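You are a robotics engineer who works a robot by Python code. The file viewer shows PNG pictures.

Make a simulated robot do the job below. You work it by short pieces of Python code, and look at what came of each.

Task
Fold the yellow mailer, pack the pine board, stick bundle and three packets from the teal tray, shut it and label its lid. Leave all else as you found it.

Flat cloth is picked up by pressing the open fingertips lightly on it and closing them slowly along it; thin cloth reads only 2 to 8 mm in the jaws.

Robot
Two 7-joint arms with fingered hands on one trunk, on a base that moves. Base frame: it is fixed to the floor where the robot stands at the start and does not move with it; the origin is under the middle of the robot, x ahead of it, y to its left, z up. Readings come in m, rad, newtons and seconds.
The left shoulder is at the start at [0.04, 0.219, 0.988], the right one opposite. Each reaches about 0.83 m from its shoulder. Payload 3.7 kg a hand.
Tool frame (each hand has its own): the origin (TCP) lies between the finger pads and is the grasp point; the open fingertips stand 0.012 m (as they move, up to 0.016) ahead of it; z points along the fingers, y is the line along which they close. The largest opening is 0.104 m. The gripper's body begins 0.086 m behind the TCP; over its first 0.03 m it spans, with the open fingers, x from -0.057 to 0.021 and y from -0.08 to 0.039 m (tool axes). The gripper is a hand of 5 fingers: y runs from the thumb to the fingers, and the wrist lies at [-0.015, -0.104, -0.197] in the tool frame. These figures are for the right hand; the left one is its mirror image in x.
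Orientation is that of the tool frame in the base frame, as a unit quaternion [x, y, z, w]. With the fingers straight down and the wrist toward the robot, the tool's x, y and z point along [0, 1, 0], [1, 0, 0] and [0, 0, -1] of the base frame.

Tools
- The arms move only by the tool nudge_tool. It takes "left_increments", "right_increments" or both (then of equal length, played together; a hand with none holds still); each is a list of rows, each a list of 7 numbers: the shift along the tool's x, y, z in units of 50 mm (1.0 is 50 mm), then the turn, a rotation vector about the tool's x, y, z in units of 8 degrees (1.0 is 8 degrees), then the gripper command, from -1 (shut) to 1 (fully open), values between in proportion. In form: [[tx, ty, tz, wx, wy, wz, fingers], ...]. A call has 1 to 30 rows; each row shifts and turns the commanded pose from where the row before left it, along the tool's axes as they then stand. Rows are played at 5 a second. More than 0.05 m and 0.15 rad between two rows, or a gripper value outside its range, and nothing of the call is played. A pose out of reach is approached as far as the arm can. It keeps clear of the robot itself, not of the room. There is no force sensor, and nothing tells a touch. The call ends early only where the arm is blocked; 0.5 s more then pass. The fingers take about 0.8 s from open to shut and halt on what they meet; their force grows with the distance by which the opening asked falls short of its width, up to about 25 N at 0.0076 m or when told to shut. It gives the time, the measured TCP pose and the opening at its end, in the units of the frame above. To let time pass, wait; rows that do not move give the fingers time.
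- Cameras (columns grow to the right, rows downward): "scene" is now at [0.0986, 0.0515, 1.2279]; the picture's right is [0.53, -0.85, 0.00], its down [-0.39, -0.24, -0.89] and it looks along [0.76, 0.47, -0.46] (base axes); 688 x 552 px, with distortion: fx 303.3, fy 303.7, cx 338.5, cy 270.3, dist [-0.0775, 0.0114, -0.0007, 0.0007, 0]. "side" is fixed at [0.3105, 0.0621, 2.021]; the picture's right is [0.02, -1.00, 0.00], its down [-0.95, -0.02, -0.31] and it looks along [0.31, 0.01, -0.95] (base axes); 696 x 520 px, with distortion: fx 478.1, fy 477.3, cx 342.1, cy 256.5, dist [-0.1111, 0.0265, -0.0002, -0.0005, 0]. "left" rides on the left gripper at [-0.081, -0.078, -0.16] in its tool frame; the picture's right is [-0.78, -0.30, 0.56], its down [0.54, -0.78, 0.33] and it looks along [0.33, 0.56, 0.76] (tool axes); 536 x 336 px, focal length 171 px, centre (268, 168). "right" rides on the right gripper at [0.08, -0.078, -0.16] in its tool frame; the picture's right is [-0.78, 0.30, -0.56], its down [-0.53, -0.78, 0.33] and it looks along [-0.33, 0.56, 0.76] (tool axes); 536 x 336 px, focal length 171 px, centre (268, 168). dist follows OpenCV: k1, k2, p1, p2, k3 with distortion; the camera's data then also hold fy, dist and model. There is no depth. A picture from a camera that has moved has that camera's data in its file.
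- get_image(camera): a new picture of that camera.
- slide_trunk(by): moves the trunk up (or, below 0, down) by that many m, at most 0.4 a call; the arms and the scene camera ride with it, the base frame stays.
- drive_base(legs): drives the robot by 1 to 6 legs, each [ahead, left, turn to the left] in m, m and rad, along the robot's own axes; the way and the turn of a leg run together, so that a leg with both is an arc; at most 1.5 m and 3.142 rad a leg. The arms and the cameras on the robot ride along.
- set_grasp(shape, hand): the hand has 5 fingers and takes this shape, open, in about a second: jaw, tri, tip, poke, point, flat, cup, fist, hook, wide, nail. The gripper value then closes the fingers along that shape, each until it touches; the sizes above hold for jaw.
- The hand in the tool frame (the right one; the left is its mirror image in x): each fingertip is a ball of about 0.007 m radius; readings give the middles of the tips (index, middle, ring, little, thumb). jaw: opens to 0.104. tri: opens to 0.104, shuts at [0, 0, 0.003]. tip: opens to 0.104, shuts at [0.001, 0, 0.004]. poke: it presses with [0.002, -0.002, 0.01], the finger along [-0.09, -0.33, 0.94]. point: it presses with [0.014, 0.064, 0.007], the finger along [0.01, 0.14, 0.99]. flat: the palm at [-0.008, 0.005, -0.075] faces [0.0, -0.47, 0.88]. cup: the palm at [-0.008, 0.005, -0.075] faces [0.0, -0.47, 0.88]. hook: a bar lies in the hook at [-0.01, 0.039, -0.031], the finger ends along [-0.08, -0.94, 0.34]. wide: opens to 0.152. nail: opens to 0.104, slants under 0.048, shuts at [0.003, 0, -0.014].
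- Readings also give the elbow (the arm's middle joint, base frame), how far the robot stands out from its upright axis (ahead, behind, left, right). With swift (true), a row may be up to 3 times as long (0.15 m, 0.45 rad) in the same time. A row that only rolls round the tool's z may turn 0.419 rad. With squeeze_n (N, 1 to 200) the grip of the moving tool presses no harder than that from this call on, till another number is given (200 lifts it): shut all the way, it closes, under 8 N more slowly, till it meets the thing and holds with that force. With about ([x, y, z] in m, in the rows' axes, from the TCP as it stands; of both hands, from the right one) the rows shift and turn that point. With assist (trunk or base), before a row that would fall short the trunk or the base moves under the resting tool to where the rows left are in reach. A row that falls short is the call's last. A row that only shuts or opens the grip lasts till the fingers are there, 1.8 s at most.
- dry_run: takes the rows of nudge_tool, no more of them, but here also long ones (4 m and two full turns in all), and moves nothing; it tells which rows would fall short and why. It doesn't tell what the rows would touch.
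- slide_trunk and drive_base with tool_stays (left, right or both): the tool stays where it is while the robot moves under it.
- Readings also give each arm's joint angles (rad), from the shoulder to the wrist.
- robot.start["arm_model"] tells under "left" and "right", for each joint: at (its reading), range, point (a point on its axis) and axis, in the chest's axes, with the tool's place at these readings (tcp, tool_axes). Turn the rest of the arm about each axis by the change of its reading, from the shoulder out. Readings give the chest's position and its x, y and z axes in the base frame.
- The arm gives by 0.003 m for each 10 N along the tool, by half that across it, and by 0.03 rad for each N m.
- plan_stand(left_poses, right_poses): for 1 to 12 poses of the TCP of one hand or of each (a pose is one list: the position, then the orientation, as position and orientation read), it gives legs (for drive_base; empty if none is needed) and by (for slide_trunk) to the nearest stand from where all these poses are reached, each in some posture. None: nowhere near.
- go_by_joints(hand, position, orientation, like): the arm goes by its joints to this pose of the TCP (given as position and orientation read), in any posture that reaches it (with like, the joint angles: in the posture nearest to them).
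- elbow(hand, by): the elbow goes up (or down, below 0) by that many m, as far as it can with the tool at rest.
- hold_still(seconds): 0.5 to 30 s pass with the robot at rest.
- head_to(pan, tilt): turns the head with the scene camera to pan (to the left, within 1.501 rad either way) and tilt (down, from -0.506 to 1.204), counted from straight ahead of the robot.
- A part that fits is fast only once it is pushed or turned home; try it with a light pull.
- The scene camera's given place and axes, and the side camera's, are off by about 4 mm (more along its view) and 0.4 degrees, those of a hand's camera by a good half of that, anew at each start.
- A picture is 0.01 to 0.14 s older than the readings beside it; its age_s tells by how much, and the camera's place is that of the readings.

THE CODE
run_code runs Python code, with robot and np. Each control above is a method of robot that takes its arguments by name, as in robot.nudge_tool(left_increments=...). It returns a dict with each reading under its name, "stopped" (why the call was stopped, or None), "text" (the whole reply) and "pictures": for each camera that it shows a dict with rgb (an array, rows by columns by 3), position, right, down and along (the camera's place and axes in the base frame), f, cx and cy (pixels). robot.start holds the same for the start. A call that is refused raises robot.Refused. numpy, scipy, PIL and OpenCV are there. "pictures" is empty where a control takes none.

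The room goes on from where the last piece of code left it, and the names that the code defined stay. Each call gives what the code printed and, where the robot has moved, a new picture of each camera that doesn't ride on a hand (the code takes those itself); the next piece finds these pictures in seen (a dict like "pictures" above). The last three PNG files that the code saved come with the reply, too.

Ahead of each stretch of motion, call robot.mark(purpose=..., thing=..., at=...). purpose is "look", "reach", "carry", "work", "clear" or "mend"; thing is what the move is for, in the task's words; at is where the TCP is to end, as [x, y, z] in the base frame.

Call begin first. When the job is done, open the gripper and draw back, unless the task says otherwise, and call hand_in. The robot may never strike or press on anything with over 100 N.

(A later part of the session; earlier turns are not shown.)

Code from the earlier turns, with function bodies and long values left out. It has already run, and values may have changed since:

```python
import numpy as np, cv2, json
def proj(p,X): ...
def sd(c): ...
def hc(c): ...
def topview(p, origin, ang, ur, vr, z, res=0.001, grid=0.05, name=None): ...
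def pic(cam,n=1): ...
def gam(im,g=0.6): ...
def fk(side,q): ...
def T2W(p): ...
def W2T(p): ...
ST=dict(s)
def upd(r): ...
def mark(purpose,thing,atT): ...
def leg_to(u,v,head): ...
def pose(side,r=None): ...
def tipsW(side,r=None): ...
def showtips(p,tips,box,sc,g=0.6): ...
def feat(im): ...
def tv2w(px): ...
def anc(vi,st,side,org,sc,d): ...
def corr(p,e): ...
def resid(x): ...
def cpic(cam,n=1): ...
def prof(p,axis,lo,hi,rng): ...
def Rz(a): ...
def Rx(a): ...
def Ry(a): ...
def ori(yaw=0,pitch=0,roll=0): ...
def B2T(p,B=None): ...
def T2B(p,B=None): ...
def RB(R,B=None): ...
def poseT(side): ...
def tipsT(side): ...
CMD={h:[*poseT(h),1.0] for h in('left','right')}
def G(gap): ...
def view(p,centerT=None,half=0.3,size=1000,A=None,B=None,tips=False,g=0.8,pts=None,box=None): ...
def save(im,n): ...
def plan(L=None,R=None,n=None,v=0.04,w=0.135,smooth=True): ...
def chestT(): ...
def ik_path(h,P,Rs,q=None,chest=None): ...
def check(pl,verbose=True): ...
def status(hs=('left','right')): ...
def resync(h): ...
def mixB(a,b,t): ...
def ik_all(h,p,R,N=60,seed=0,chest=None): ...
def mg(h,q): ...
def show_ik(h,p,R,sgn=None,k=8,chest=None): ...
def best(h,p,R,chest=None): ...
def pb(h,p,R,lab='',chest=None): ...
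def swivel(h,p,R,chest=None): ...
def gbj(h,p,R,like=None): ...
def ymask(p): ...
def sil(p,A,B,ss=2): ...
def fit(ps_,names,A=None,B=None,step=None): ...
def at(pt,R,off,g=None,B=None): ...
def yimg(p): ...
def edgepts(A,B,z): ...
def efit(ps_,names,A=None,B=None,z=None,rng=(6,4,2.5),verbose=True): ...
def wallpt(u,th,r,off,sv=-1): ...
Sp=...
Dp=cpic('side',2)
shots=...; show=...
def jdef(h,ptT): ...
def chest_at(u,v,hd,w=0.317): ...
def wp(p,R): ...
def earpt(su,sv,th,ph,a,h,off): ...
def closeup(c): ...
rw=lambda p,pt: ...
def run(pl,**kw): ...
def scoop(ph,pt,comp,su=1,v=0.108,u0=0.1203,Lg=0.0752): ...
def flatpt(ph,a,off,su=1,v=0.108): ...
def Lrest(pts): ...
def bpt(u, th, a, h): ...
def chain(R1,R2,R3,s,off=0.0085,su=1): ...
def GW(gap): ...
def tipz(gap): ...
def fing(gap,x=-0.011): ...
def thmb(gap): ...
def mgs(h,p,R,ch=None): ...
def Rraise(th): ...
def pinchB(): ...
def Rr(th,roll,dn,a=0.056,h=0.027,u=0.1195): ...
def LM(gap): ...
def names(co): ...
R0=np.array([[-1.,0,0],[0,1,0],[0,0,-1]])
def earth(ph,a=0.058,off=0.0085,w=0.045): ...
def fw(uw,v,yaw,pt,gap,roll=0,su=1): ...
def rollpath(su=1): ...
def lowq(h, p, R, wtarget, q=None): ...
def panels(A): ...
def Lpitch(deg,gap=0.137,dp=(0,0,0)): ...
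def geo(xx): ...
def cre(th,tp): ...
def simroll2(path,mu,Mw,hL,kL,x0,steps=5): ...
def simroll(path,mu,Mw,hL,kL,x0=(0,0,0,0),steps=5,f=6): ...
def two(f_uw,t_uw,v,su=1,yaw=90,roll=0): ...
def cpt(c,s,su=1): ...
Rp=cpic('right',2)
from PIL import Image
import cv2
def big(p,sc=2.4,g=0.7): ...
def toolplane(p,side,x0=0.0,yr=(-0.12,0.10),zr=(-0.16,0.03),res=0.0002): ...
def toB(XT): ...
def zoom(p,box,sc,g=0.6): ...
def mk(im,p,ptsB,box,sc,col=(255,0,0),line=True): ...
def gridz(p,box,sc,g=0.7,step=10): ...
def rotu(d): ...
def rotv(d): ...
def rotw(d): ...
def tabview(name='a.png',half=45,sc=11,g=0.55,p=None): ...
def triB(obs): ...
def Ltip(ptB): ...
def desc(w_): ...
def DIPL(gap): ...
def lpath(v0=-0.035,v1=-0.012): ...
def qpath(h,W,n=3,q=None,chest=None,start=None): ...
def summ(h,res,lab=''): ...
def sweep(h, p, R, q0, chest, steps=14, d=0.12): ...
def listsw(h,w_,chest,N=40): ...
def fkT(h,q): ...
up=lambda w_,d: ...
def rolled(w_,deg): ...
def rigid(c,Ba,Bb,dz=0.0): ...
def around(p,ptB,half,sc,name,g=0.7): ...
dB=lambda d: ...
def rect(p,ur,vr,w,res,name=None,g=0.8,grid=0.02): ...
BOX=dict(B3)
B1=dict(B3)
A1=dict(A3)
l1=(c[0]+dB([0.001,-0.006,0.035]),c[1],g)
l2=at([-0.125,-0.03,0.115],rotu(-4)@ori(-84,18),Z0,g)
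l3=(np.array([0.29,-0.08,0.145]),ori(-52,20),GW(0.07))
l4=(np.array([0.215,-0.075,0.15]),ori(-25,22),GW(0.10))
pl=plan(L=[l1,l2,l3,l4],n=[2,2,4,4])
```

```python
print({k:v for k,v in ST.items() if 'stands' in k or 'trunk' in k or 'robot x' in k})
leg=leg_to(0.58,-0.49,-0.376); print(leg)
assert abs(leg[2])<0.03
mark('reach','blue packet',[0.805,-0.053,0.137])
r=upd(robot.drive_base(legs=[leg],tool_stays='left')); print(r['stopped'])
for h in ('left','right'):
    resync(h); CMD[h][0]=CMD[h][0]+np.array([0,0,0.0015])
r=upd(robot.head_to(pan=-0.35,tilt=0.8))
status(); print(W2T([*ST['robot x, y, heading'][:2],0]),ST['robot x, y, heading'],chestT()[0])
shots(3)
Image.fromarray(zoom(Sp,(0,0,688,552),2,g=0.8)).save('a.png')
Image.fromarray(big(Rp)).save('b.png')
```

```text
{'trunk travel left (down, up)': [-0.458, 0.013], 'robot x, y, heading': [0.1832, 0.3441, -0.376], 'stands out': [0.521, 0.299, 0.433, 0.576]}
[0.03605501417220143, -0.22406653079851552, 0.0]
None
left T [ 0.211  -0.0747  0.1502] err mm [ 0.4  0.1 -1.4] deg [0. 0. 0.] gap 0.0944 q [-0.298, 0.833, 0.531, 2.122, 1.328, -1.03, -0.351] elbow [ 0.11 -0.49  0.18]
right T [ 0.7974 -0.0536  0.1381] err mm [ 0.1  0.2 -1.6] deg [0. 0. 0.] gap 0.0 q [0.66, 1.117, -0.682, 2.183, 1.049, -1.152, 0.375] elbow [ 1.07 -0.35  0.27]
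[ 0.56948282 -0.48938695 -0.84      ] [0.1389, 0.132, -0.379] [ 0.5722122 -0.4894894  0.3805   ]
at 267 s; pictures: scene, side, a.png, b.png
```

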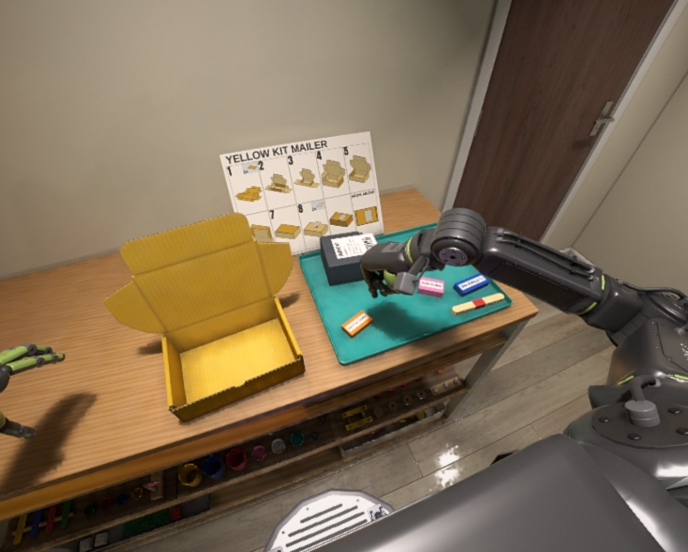

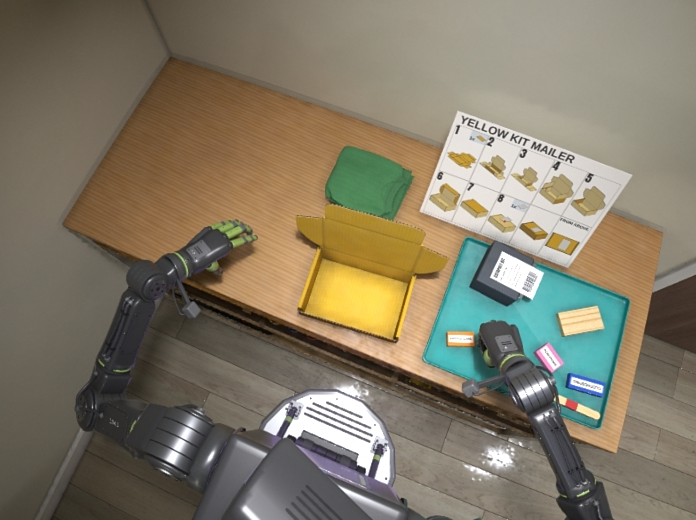

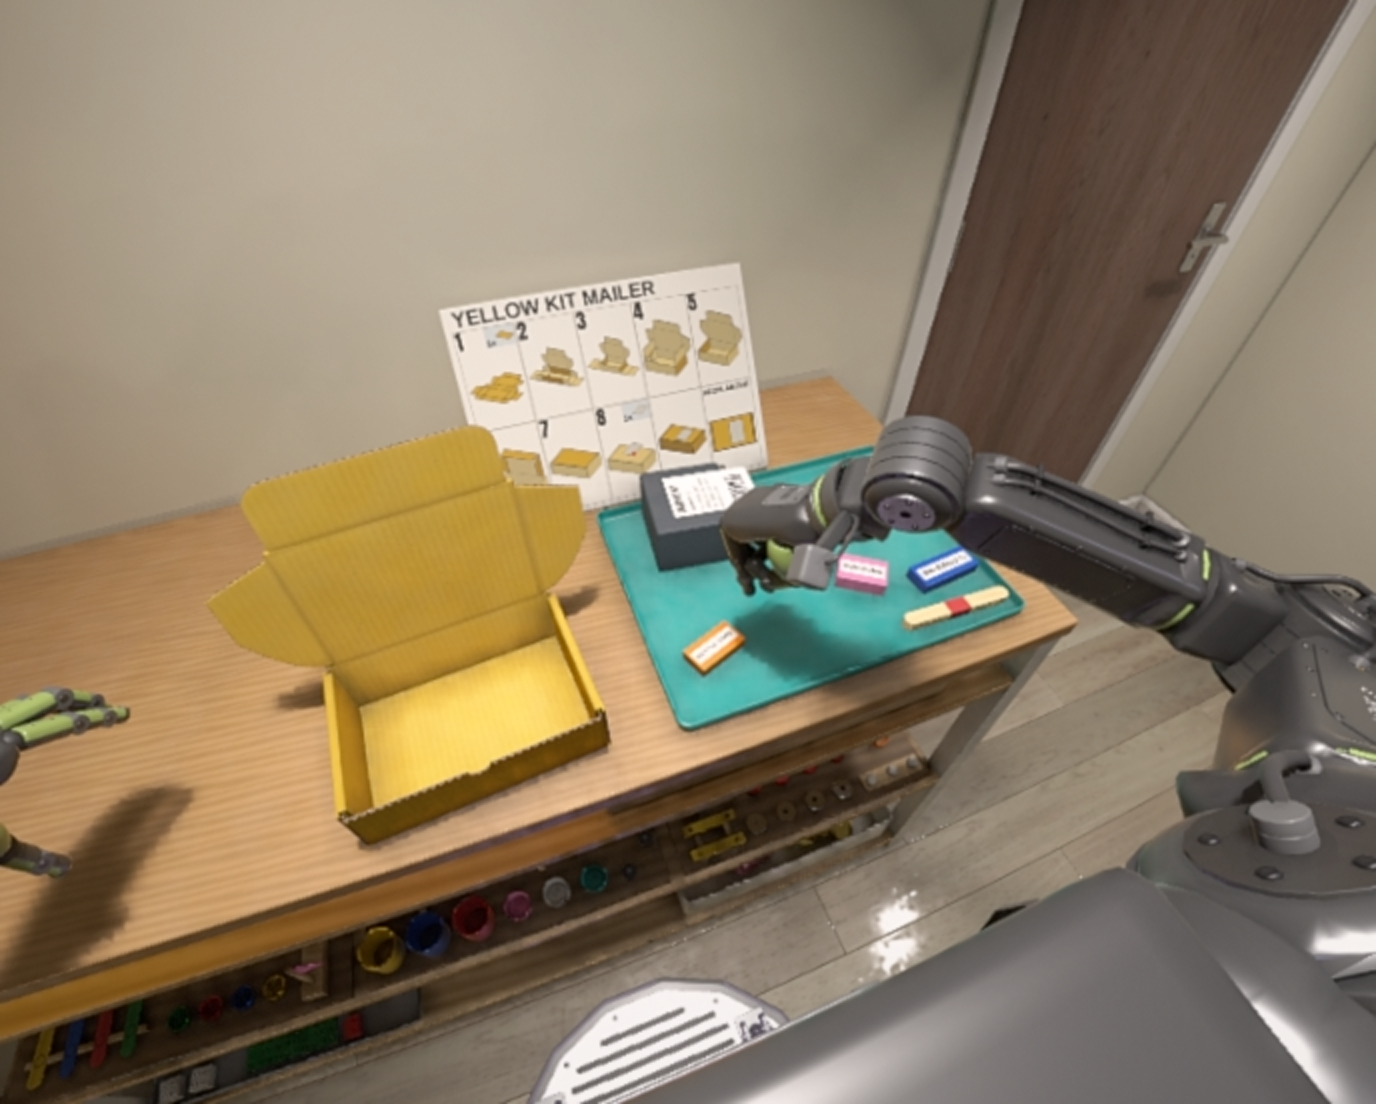

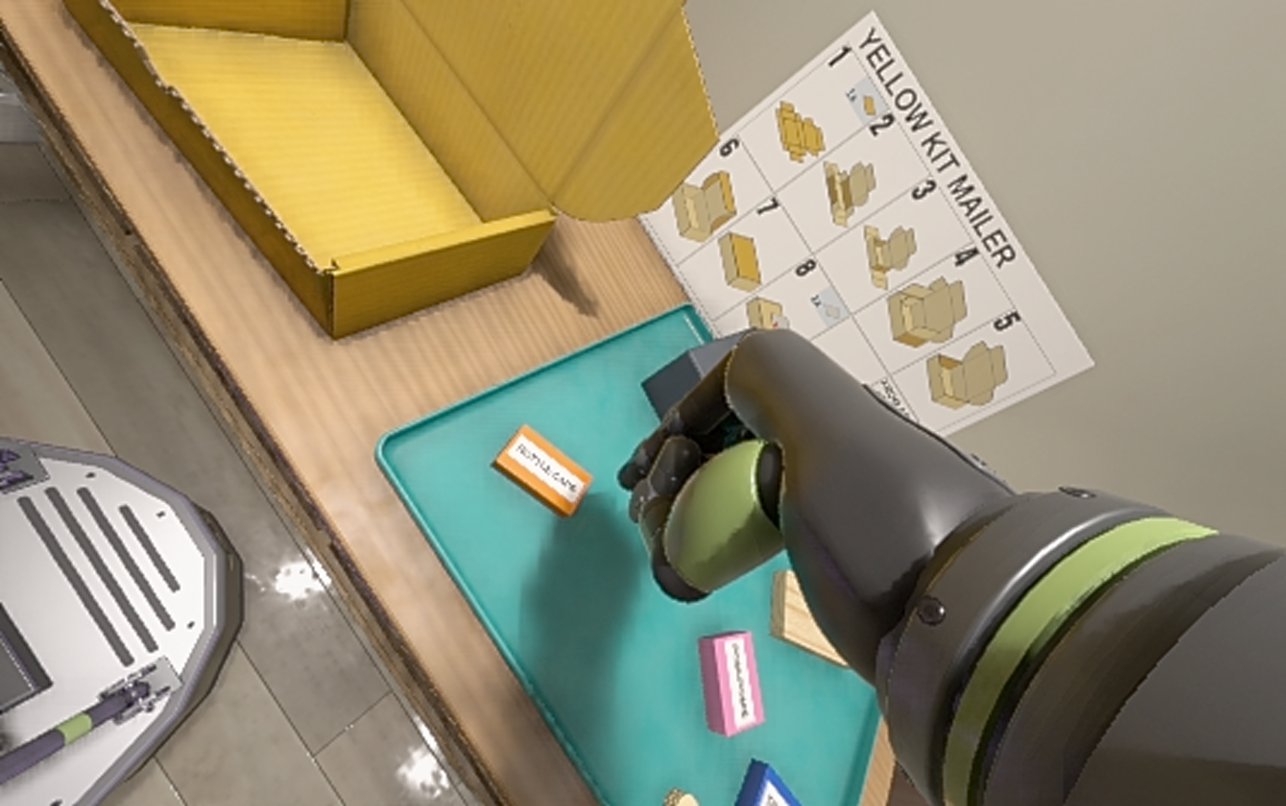

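```python
Dp=cpic('side',4)
S_a,R_a,D_a=Sp,Rp,Dp
def crop(p,ptT,half,sc,g=0.8,segs=None):
    uv=proj(p,T2W(np.array(ptT,float)))[0]
    H,W_=p['rgb'].shape[:2]
    x0=int(min(max(uv[0]-half,0),W_-2*half)); y0=int(min(max(uv[1]-half,0),H-2*half))
    im=gridz(p,(x0,y0,x0+2*half,y0+2*half),sc,g=g,step=10).copy()
    if segs is not None:
        for a,b in segs:
            q=(proj(p,T2W(np.array([a,b])))-[x0,y0]+0.5)*sc-0.5
            cv2.line(im,tuple((q[0]*16).astype(int).tolist()),tuple((q[1]*16).astype(int).tolist()),(255,0,0),1,cv2.LINE_AA,4)
    return im
def cub(it):
    u,v,yaw,L,W_,w0,w1=it
    P=np.array([[sx*L/2,sy*W_/2,z] for z in (w0,w1) for sx,sy in((-1,-1),(1,-1),(1,1),(-1,1))])@Rz(yaw).T+[u,v,0]
    return P,[(P[i],P[j]) for i,j in((0,1),(1,2),(2,3),(3,0),(4,5),(5,6),(6,7),(7,4),(0,4),(1,5),(2,6),(3,7))]
IT=dict(board=[1.047,0.1265,32,0.111,0.058,0.003,0.02],pink=[0.9945,0.006,-36,0.062,0.042,0.003,0.02],blue=[1.1015,-0.024,4.7,0.088,0.036,0.003,0.02],sticks=[1.076,-0.083,-2.3,0.152,0.019,0.003,0.02],orange=[0.773,-0.0335,20,0.065,0.034,0.003,0.02])
for nm,fn in (('orange','a.png'),('pink','b.png'),('blue','c.png')):
    it=IT[nm]
    save(np.hstack([crop(p,[it[0],it[1],0.01],30,8,segs=cub(it)[1]) for p in (S_a,R_a,D_a)]),fn)
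```

```text
at 267 s; pictures: a.png, b.png, c.png
```

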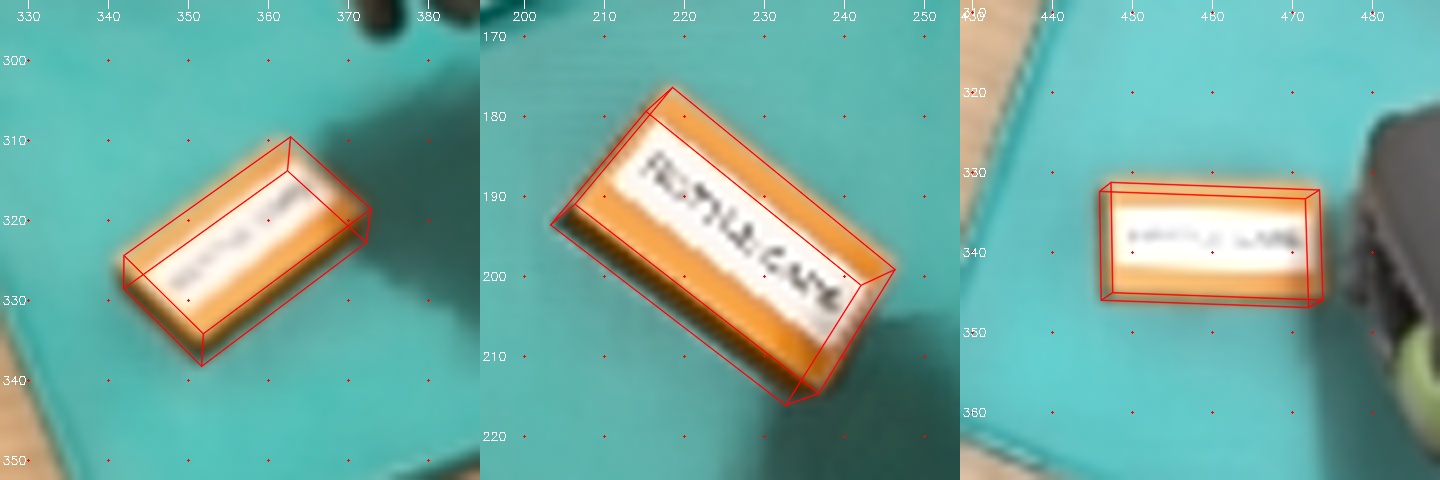

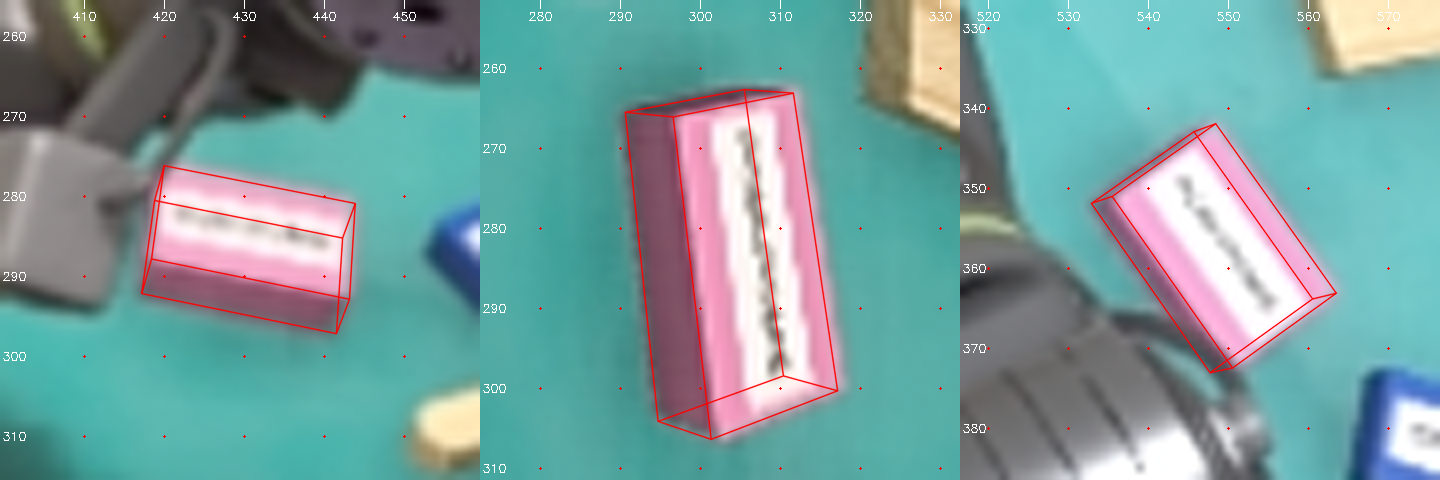

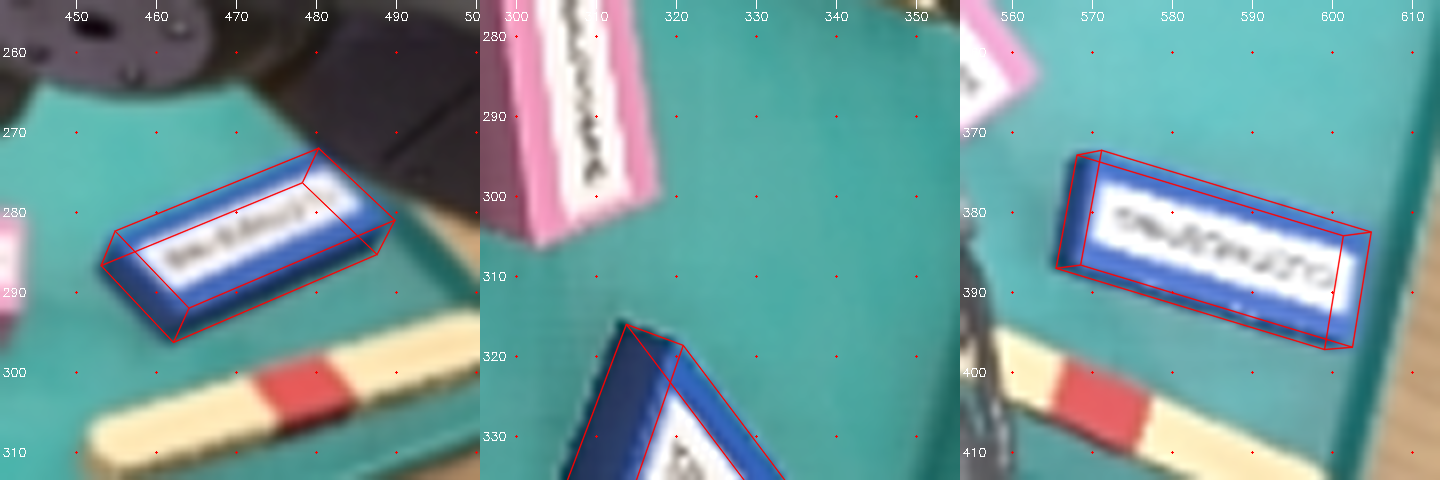

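```python
from scipy.optimize import minimize
from scipy.ndimage import map_coordinates, gaussian_filter
def cfit(it,pics,free=(0,1,2,3,4,6),sig=(1.2,0.7),skip=None):
    it=np.array(it,float); sc=np.array([.001,.001,1,.001,.001,.001,.001])
    faces={'top':(4,5,6,7),'f':(0,1,5,4),'r':(1,2,6,5),'b':(2,3,7,6),'l':(3,0,4,7)}
    for s in sig:
        GG=[[gaussian_filter(p['rgb'][...,c].astype(float),s,order=o) for c in range(3) for o in((0,1),(1,0))] for p in pics]
        P,_=cub(it); c0=P.mean(0); E=[]
        for p in pics:
            cam=W2T(p['position']); es=set()
            for f in faces.values():
                fc=P[list(f)].mean(0); n=fc-c0
                if n@(cam-fc)>0:
                    for i in range(4): es.add(tuple(sorted((f[i],f[(i+1)%4]))))
            E.append(sorted(es))
        def cost(x):
            j=it.copy(); j[list(free)]+=x*sc[list(free)]; P,_=cub(j); tot=0
            for p,g,es in zip(pics,GG,E):
                for a,b in es:
                    t=np.linspace(0.12,0.88,14)[:,None]
                    uv=proj(p,T2W(P[a]+(P[b]-P[a])*t)); d=uv[-1]-uv[0]; Ln=np.linalg.norm(d)
                    if Ln<1.5: continue
                    n=np.array([-d[1],d[0]])/Ln
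                    v=[map_coordinates(g[2*c],[uv[:,1],uv[:,0]],order=1)*n[0]+map_coordinates(g[2*c+1],[uv[:,1],uv[:,0]],order=1)*n[1] for c in range(3)]
                    tot+=np.sqrt(np.linalg.norm(v,axis=0)).mean()*min(Ln,25)
            return -tot
        r=minimize(cost,np.zeros(len(free)),method='Powell',bounds=[(-4,4)]*len(free),options=dict(xtol=0.02,ftol=1e-5))
        it[list(free)]+=r.x*sc[list(free)]
    return it
for nm,ps in (('orange',(S_a,R_a,D_a)),('pink',(S_a,R_a,D_a)),('blue',(S_a,R_a,D_a))):
    print(nm,np.round(cfit(IT[nm],ps,free=(0,1,2,3,4,5,6)),4))
for nm,fn in (('board','a.png'),('sticks','b.png')):
    it=IT[nm]
    save(np.hstack([crop(p,[it[0],it[1],0.01],40,6,segs=cub(it)[1]) for p in (S_a,R_a,D_a)]),fn)
save(np.hstack([crop(p,[0.95,0.27,0.05],30,10) for p in (S_a,D_a)]),'c.png')
```

```text
orange [ 7.72600e-01 -3.04000e-02  2.13259e+01  6.61000e-02  3.64000e-02
  3.00000e-04  1.47000e-02]
pink [ 9.94000e-01  5.80000e-03 -3.61623e+01  6.17000e-02  4.37000e-02
  2.10000e-03  2.22000e-02]
blue [ 1.0989e+00 -2.4700e-02  6.1056e+00  8.6100e-02  3.6600e-02  2.1000e-03
  2.2000e-02]
at 267 s; pictures: a.png, b.png, c.png
```

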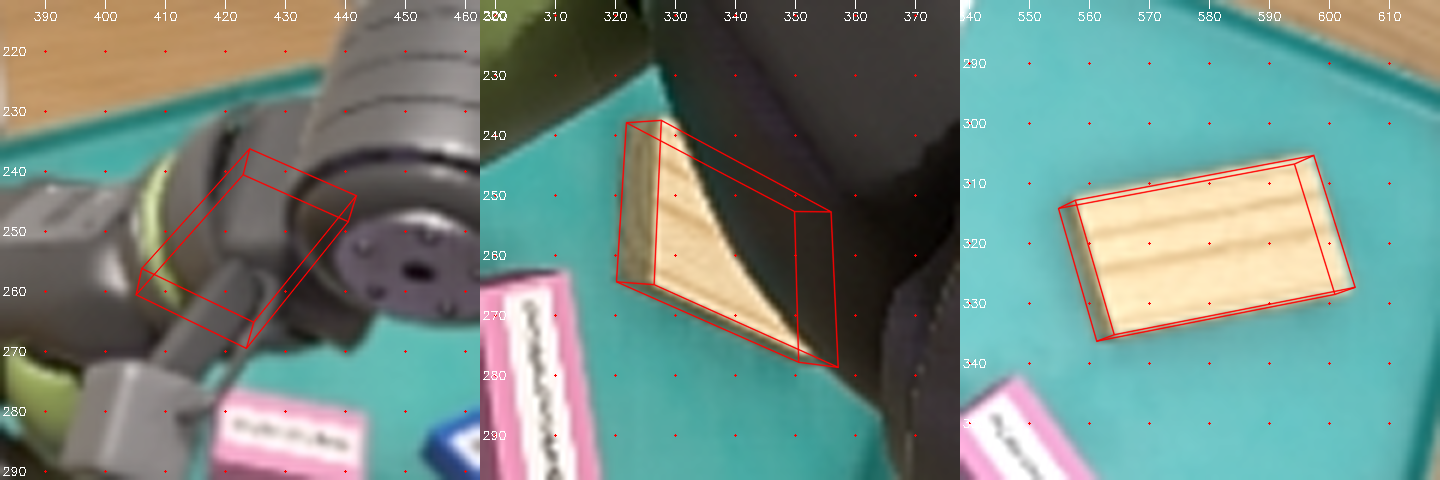

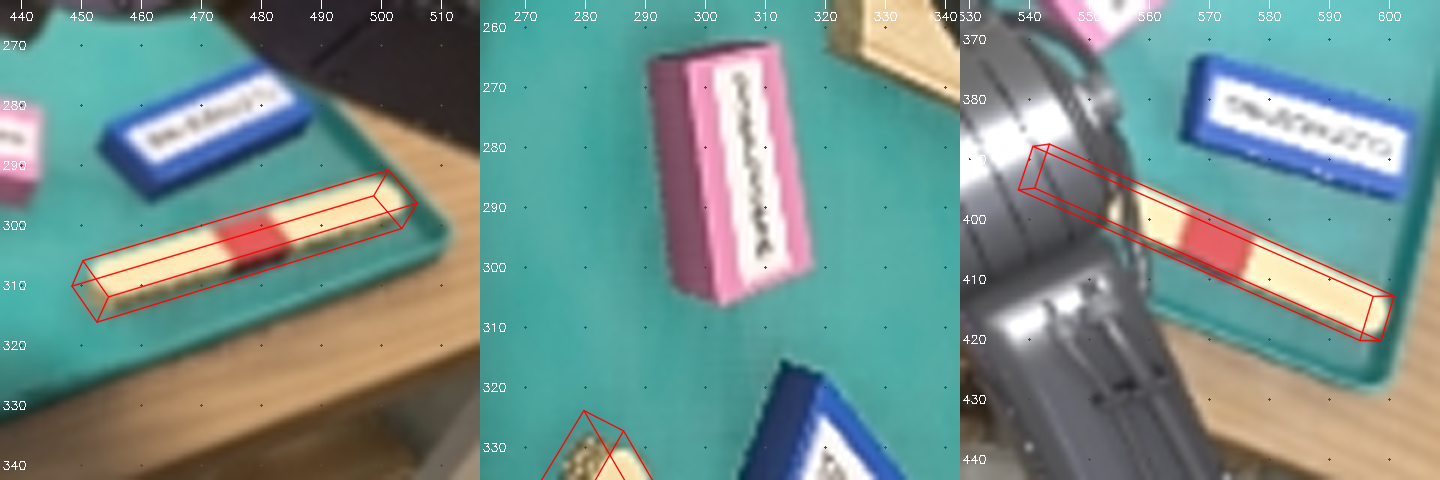

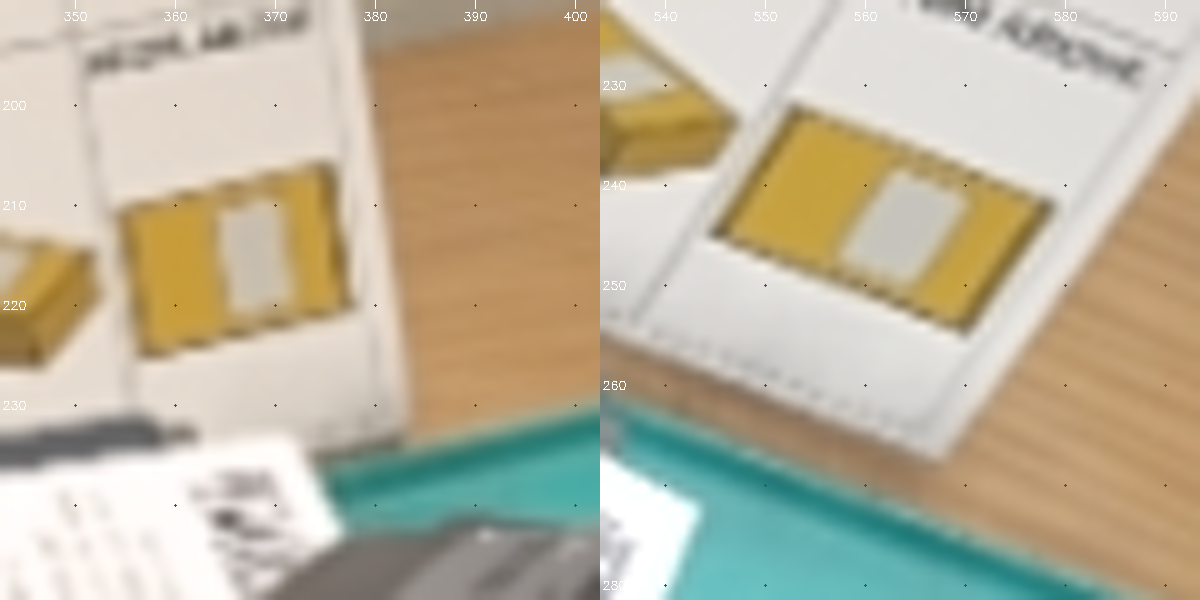

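```python
IT['orange']=[0.7727,-0.0315,21,0.066,0.036,0.003,0.0155]
IT['pink']=[0.994,0.0058,-36.2,0.062,0.043,0.003,0.022]
IT['blue']=[1.0995,-0.0247,5.5,0.087,0.0365,0.003,0.0215]
IT['board']=[1.047,0.127,32,0.111,0.059,0.003,0.02]
IT['sticks']=[1.0755,-0.0825,-2.3,0.151,0.019,0.003,0.018]
cp,cR=chestT(); t_,R_,pts,ax=fk('right',np.array(ST['right_joint angles'])); print('shoulder',cp+cR@pts[1])
for nm in IT:
    it=IT[nm]
    for roll in (0,10,-10,20,-20):
        W=[(np.array([it[0],it[1],0.11]),ori(it[2],0,roll),0),(np.array([it[0],it[1],0.013]),ori(it[2],0,roll),0)]
        res,P=qpath('right',W)
        print(nm,roll,'err %.4f'%max(r_[1] for r_ in res[-6:]),np.round(res[-1][0],2),'elbow',np.round(res[-1][2],2),'wrist',np.round(res[-1][3],3))
```

```text
shoulder [ 0.79356527 -0.44986953  0.38067542]
board 0 err 0.0030 [ 1.18  0.59 -0.64  0.13  1.47 -1.08 -1.32] elbow [ 0.95 -0.19  0.3 ] wrist [1.112 0.043 0.211]
board 10 err 0.2951 [-1.15  2.26  0.81  0.67  2.86 -0.91 -1.28] elbow [ 1.03 -0.25  0.45] wrist [1.14  0.022 0.449]
board -10 err 0.0002 [ 0.92  0.76 -0.67  0.72  1.39 -0.94 -1.  ] elbow [ 1.   -0.25  0.25] wrist [1.086 0.028 0.21 ]
board 20 err 0.3603 [-1.15  2.35  0.93  0.38  2.86 -1.16 -1.33] elbow [ 1.05 -0.28  0.44] wrist [ 1.151e+00 -1.000e-03  4.180e-01]
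board -20 err 0.0002 [ 0.81  0.84 -0.72  0.97  1.23 -0.78 -0.82] elbow [ 1.02 -0.28  0.24] wrist [1.057 0.01  0.204]
pink 0 err 0.0002 [ 0.48  1.04 -0.68  1.72  0.49 -1.25  1.21] elbow [ 1.06 -0.36  0.23] wrist [ 0.944 -0.088  0.21 ]
pink 10 err 0.0002 [ 0.37  1.11 -0.61  1.74  0.56 -1.04  1.28] elbow [ 1.07 -0.38  0.24] wrist [ 0.972 -0.108  0.205]
pink -10 err 0.0002 [ 0.59  0.96 -0.77  1.68  0.4  -1.43  1.14] elbow [ 1.04 -0.33  0.23] wrist [ 0.916 -0.067  0.21 ]
pink 20 err 0.0002 [ 0.25  1.17 -0.55  1.73  0.63 -0.81  1.36] elbow [ 1.08 -0.4   0.26] wrist [ 0.998 -0.127  0.193]
pink -20 err 0.0002 [ 0.68  0.88 -0.87  1.62  0.32 -1.58  1.07] elbow [ 1.03 -0.31  0.22] wrist [ 0.889 -0.047  0.204]
blue 0 err 0.0002 [ 0.38  1.33 -0.68  1.4   1.51 -0.61 -0.19] elbow [ 1.1  -0.4   0.31] wrist [ 1.124 -0.127  0.21 ]
blue 10 err 0.0002 [ 0.38  1.28 -0.6   1.24  1.82 -0.73 -0.45] elbow [ 1.09 -0.4   0.29] wrist [ 1.158 -0.124  0.205]
blue -10 err 0.0002 [ 0.38  1.35 -0.72  1.53  1.11 -0.6   0.12] elbow [ 1.1  -0.41  0.31] wrist [ 1.09  -0.131  0.21 ]
blue 20 err 0.0002 [ 0.42  1.19 -0.54  1.05  1.98 -0.91 -0.61] elbow [ 1.08 -0.38  0.27] wrist [ 1.191 -0.121  0.193]
blue -20 err 0.0002 [ 0.37  1.34 -0.74  1.63  0.73 -0.68  0.37] elbow [ 1.1  -0.41  0.31] wrist [ 1.056 -0.134  0.204]
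sticks 0 err 0.0002 [ 0.29  1.57 -0.86  1.72  1.12 -0.39  0.5 ] elbow [ 1.11 -0.43  0.37] wrist [ 1.086 -0.188  0.21 ]
sticks 10 err 0.0002 [ 0.31  1.57 -0.9   1.6   1.81 -0.34 -0.08] elbow [ 1.11 -0.43  0.37] wrist [ 1.12  -0.189  0.205]
sticks -10 err 0.0002 [ 0.31  1.54 -0.86  1.82  0.71 -0.57  0.79] elbow [ 1.11 -0.43  0.36] wrist [ 1.052 -0.186  0.21 ]
sticks 20 err 0.0002 [ 0.4   1.53 -1.    1.46  2.42 -0.43 -0.59] elbow [ 1.11 -0.43  0.36] wrist [ 1.153 -0.19   0.193]
sticks -20 err 0.0002 [ 0.3   1.49 -0.84  1.89  0.47 -0.78  0.88] elbow [ 1.11 -0.43  0.34] wrist [ 1.018 -0.185  0.204]
orange 0 err 0.0002 [ 0.53  0.89 -0.84  1.98  0.65 -1.06  0.54] elbow [ 1.03 -0.33  0.2 ] wrist [ 0.824 -0.124  0.21 ]
orange 10 err 0.0002 [ 0.49  0.92 -0.78  1.91  0.88 -0.94  0.45] elbow [ 1.04 -0.34  0.21] wrist [ 0.856 -0.112  0.205]
orange -10 err 0.0002 [ 0.56  0.84 -0.93  2.03  0.44 -1.2   0.59] elbow [ 1.02 -0.32  0.2 ] wrist [ 0.792 -0.136  0.21 ]
orange 20 err 0.0002 [ 0.46  0.94 -0.73  1.82  1.14 -0.85  0.31] elbow [ 1.04 -0.35  0.21] wrist [ 0.886 -0.1    0.193]
orange -20 err 0.0002 [ 0.6   0.79 -1.03  2.05  0.25 -1.34  0.62] elbow [ 1.01 -0.31  0.19] wrist [ 0.76  -0.148  0.204]
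at 267 s; pictures: none, as the robot has not moved
```

```python
print([(g_,round(float(tipz(g_)),4)) for g_ in (0.019,0.028,0.036,0.043,0.059,0.075)])
def grasp_pose(nm,roll=0,dx=0.003,wc=0.012,gap=None):
    it=IT[nm]; R_=ori(it[2],0,roll)
    c=np.array([it[0],it[1],wc])
    return c-R_@np.array([-dx,0,tipz(it[4] if gap is None else gap)]),R_
pg,Rg=grasp_pose('board',roll=-8,dx=0.003,wc=0.0128)
print(pg)
mark('reach','pine board',pg)
r=upd(robot.set_grasp(shape='jaw',hand='right')); CMD['right'][2]=1.0
W=[(np.array([0.97,0.0,0.125]),ori(31,0,-5),G(0.085)),(pg+[-0.004,-0.012,0.055],Rg,G(0.078)),(pg,Rg,G(0.078))]
pl=plan(R=W,n=[5,4,4]); ok=check(pl)
if ok: run(pl); print(np.round(tipsT('right'),4))
shots(2)
save(np.hstack([crop(p,[1.047,0.127,0.02],60,5,segs=cub(IT['board'])[1]) for p in (Rp,Sp)]),'a.png')
```

```text
[(0.019, 0.0059), (0.028, 0.0068), (0.036, 0.007), (0.043, 0.007), (0.059, 0.007), (0.075, 0.0055)]
[1.04365444 0.12490946 0.01931436]
right 13 rows; ik err 0.0001 q end [ 0.94  0.76 -0.67  0.71  1.4  -0.97 -1.  ] elbow min u,w 1.004 0.252 max v -0.249 wrist min u,w 0.865 0.217
dry: every row is in reach
TEXT: ["right joints allow a turn about the tool's z of: [2.269, -0.175]"]
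right T [1.0457 0.1231 0.0189] err mm [ 2.1 -1.8 -0.4] deg [-0.1 -0.  -0.1] gap 0.0771 q [0.922, 0.763, -0.635, 0.712, 1.391, -0.983, -1.004] elbow [ 1.   -0.25  0.25]
[[1.0165 0.1594 0.0144]
 [1.0316 0.1682 0.0169]
 [1.0433 0.1776 0.023 ]
 [1.0558 0.1821 0.0372]
 [1.0711 0.0837 0.0161]]
at 272 s; pictures: scene, side, a.png
```

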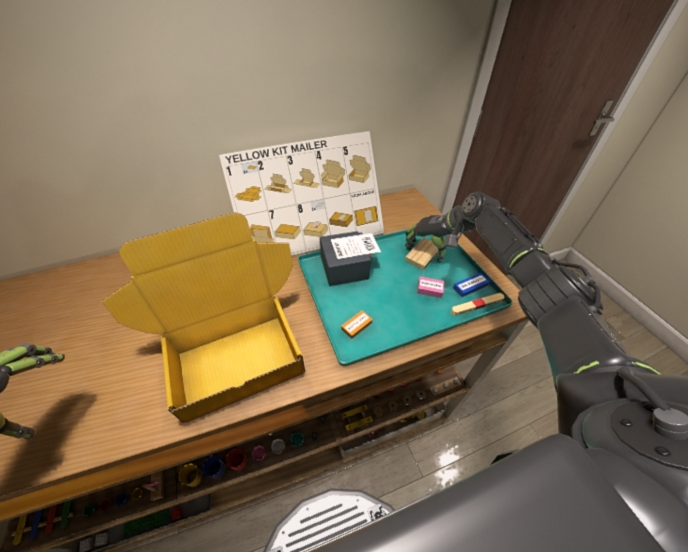

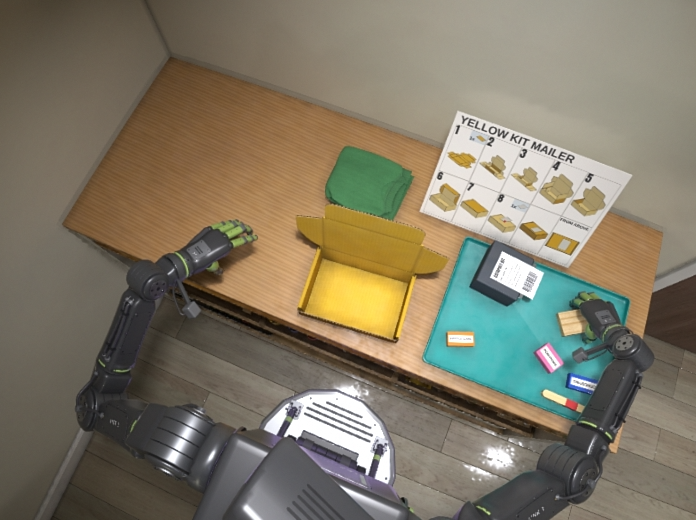

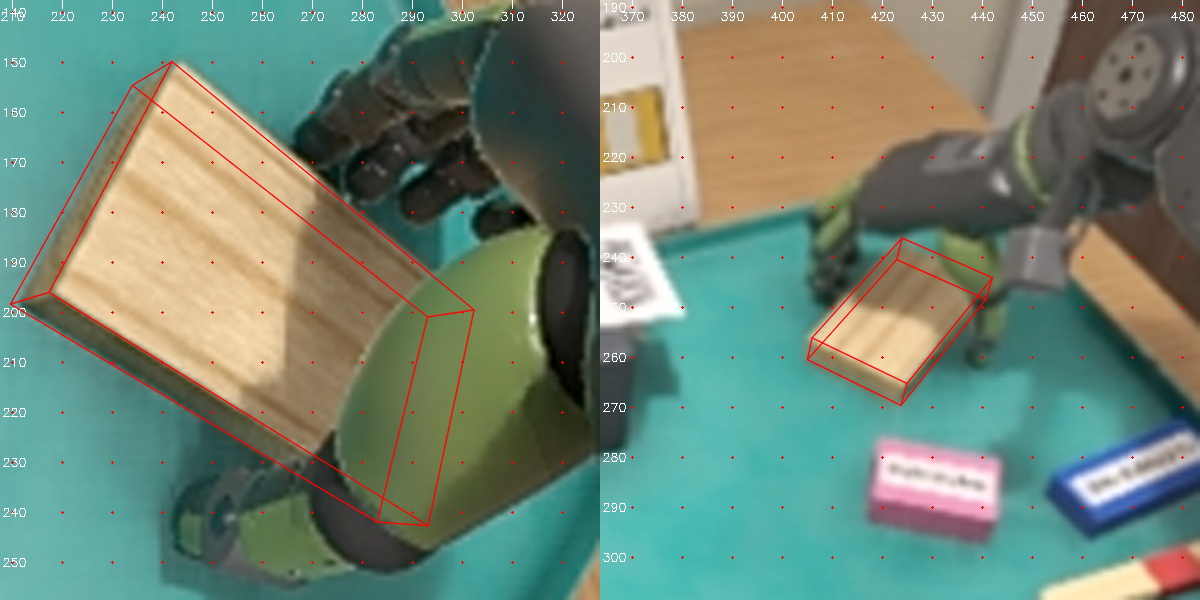

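```python
p0=CMD['right'][0]+np.array([0,0,-0.0015])
pl=plan(R=[(p0,Rg,G(0.064)),(p0,Rg,G(0.045))],n=[1,1])
mark('carry','pine board',B2T(np.array([-0.045,0.012,0.019])))
run(pl,squeeze_n=12)
print(np.round(tipsT('right'),4))
pG,RG=poseT('right'); gapG=ST['right_finger_gap']
assert 0.052<gapG<0.064
Rb=ori(BOX['yaw'] if isinstance(BOX,dict) else 5.2,0,-8)
pb=B2T(np.array([-0.045,0.012,0.0]))
W=[(p0+[0,-0.005,0.045],Rg,None),(np.array([0.96,0.0,0.125]),ori(25,0,-8),None),(np.array([0.66,-0.04,0.135]),ori(10,0,-8),None),(pb+[0.006,-0.008,0.115],Rb,None)]
pl=plan(R=W,n=[3,5,7,6]); ok=check(pl)
if ok: run(pl)
shots(2)
Image.fromarray(big(Rp)).save('a.png')
```

```text
TEXT: ["right joints allow a turn about the tool's z of: [2.269, -0.175]"]
right T [1.0451 0.1237 0.0164] err mm [ 1.4 -1.2 -1.4] deg [ 0.2 -0.1 -0.2] gap 0.0556 q [0.922, 0.757, -0.634, 0.702, 1.391, -0.977, -1.011] elbow [ 1.   -0.25  0.25]
[[1.0209 0.1521 0.0119]
 [1.036  0.161  0.0138]
 [1.0495 0.1692 0.0198]
 [1.0606 0.1733 0.0344]
 [1.0629 0.0941 0.013 ]]
right 22 rows; ik err 0.0002 q end [ 1.   -0.15 -1.22  1.54  0.26 -1.85  1.11] elbow min u,w 0.727 0.206 max v -0.181 wrist min u,w 0.453 0.215
dry: every row is in reach
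TEXT: ["right joints allow a turn about the tool's z of: [0.873, -2.443]"]
right T [ 0.4538 -0.0344  0.1129] err mm [-1.9 -0.3 -2.1] deg [0.4 0.1 0.2] gap 0.0543 q [1.166, -0.094, -1.391, 1.555, 0.475, -1.775, 1.292] elbow [ 0.74 -0.16  0.26]
at 279 s; pictures: scene, side, a.png
```

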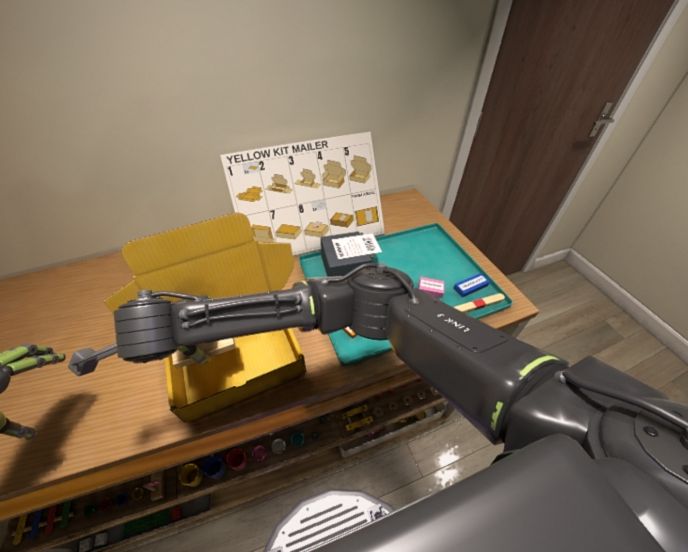

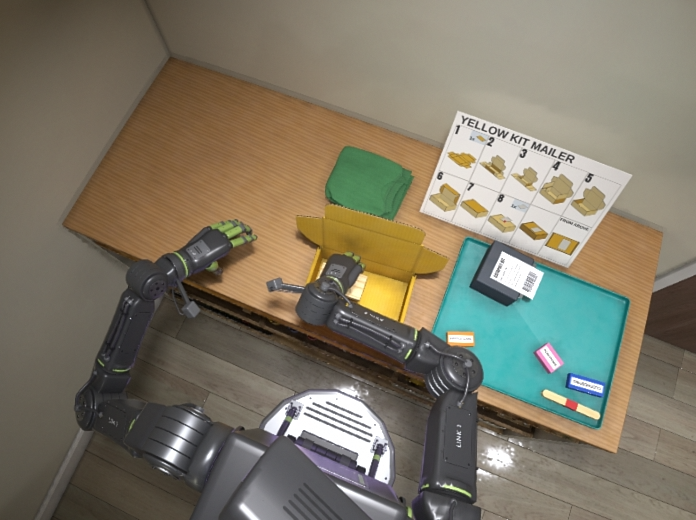

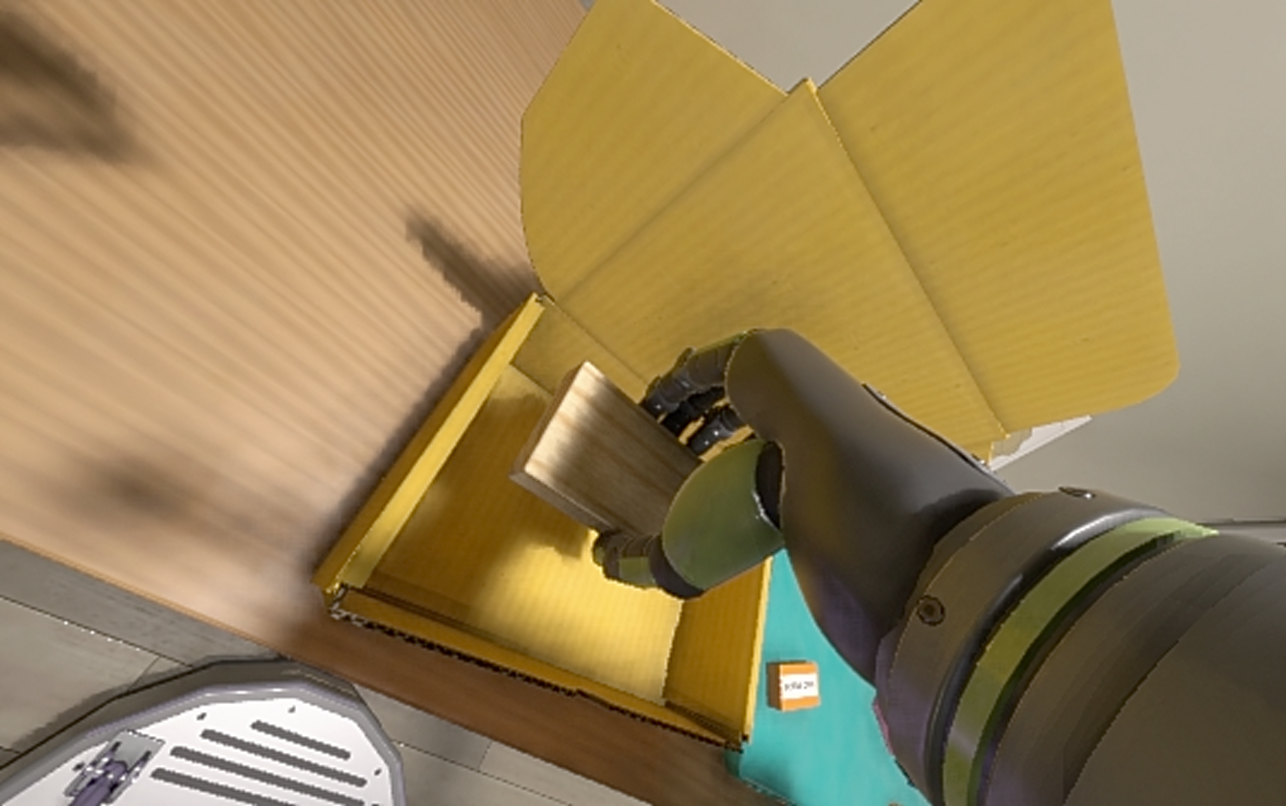

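```python
def held(nm,pG,RG):
    P,S_=cub(IT[nm]); p,R_=poseT('right'); f=lambda X:(X-pG)@RG@R_.T+p
    return f(P),[(f(a),f(b)) for a,b in S_]
P_,S_=held('board',pG,RG)
print(np.round([T2B(x) for x in P_],3))
save(np.hstack([crop(p,P_.mean(0),60,5,segs=S_) for p in (Rp,Sp)]),'a.png')
```

```text
[[-0.094 -0.025  0.1  ]
 [ 0.017 -0.024  0.099]
 [ 0.017  0.035  0.099]
 [-0.094  0.034  0.1  ]
 [-0.094 -0.025  0.117]
 [ 0.017 -0.024  0.116]
 [ 0.017  0.035  0.116]
 [-0.094  0.034  0.117]]
at 279 s; pictures: a.png
```

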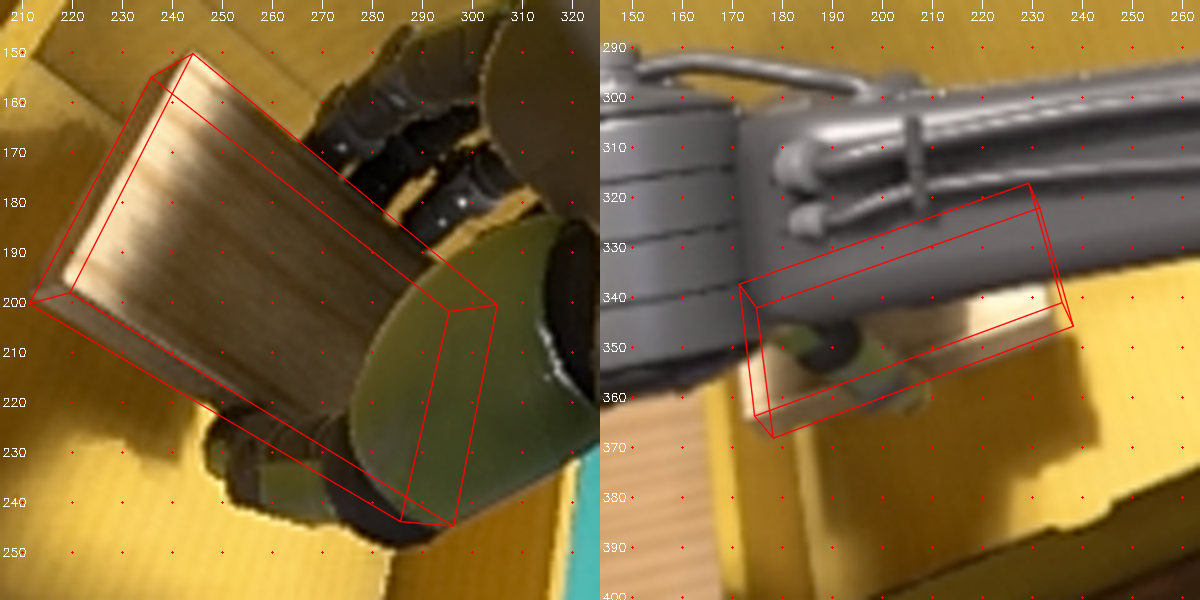

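```python
pt=B2T(np.array([-0.040,0.011,0.0185]))
pl=plan(R=[(pt+[0,0,0.02],Rb,None),(pt,Rb,None)],n=[3,2]); ok=check(pl)
if ok: run(pl)
print(np.round([T2B(x) for x in held('board',pG,RG)[0]],3)[:4])
shots(2); show(A1,B1,'R',tips=False)
```

```text
right 5 rows; ik err 0.0001 q end [ 1.02 -0.09 -1.5   1.41  0.35 -1.58  1.32] elbow min u,w 0.741 0.22 max v -0.158 wrist min u,w 0.452 0.216
dry: every row is in reach
TEXT: ["right joints allow a turn about the tool's z of: [0.698, -2.269]"]
right T [ 0.4558 -0.0254  0.0173] err mm [ 1.   1.4 -1.2] deg [ 0.2 -0.2  0.1] gap 0.0543 q [1.098, -0.082, -1.58, 1.41, 0.438, -1.55, 1.388] elbow [ 0.75 -0.17  0.24]
[[-0.091 -0.016  0.004]
 [ 0.02  -0.015  0.004]
 [ 0.02   0.044  0.004]
 [-0.091  0.043  0.004]]
at 280 s; pictures: scene, side, a.png
```

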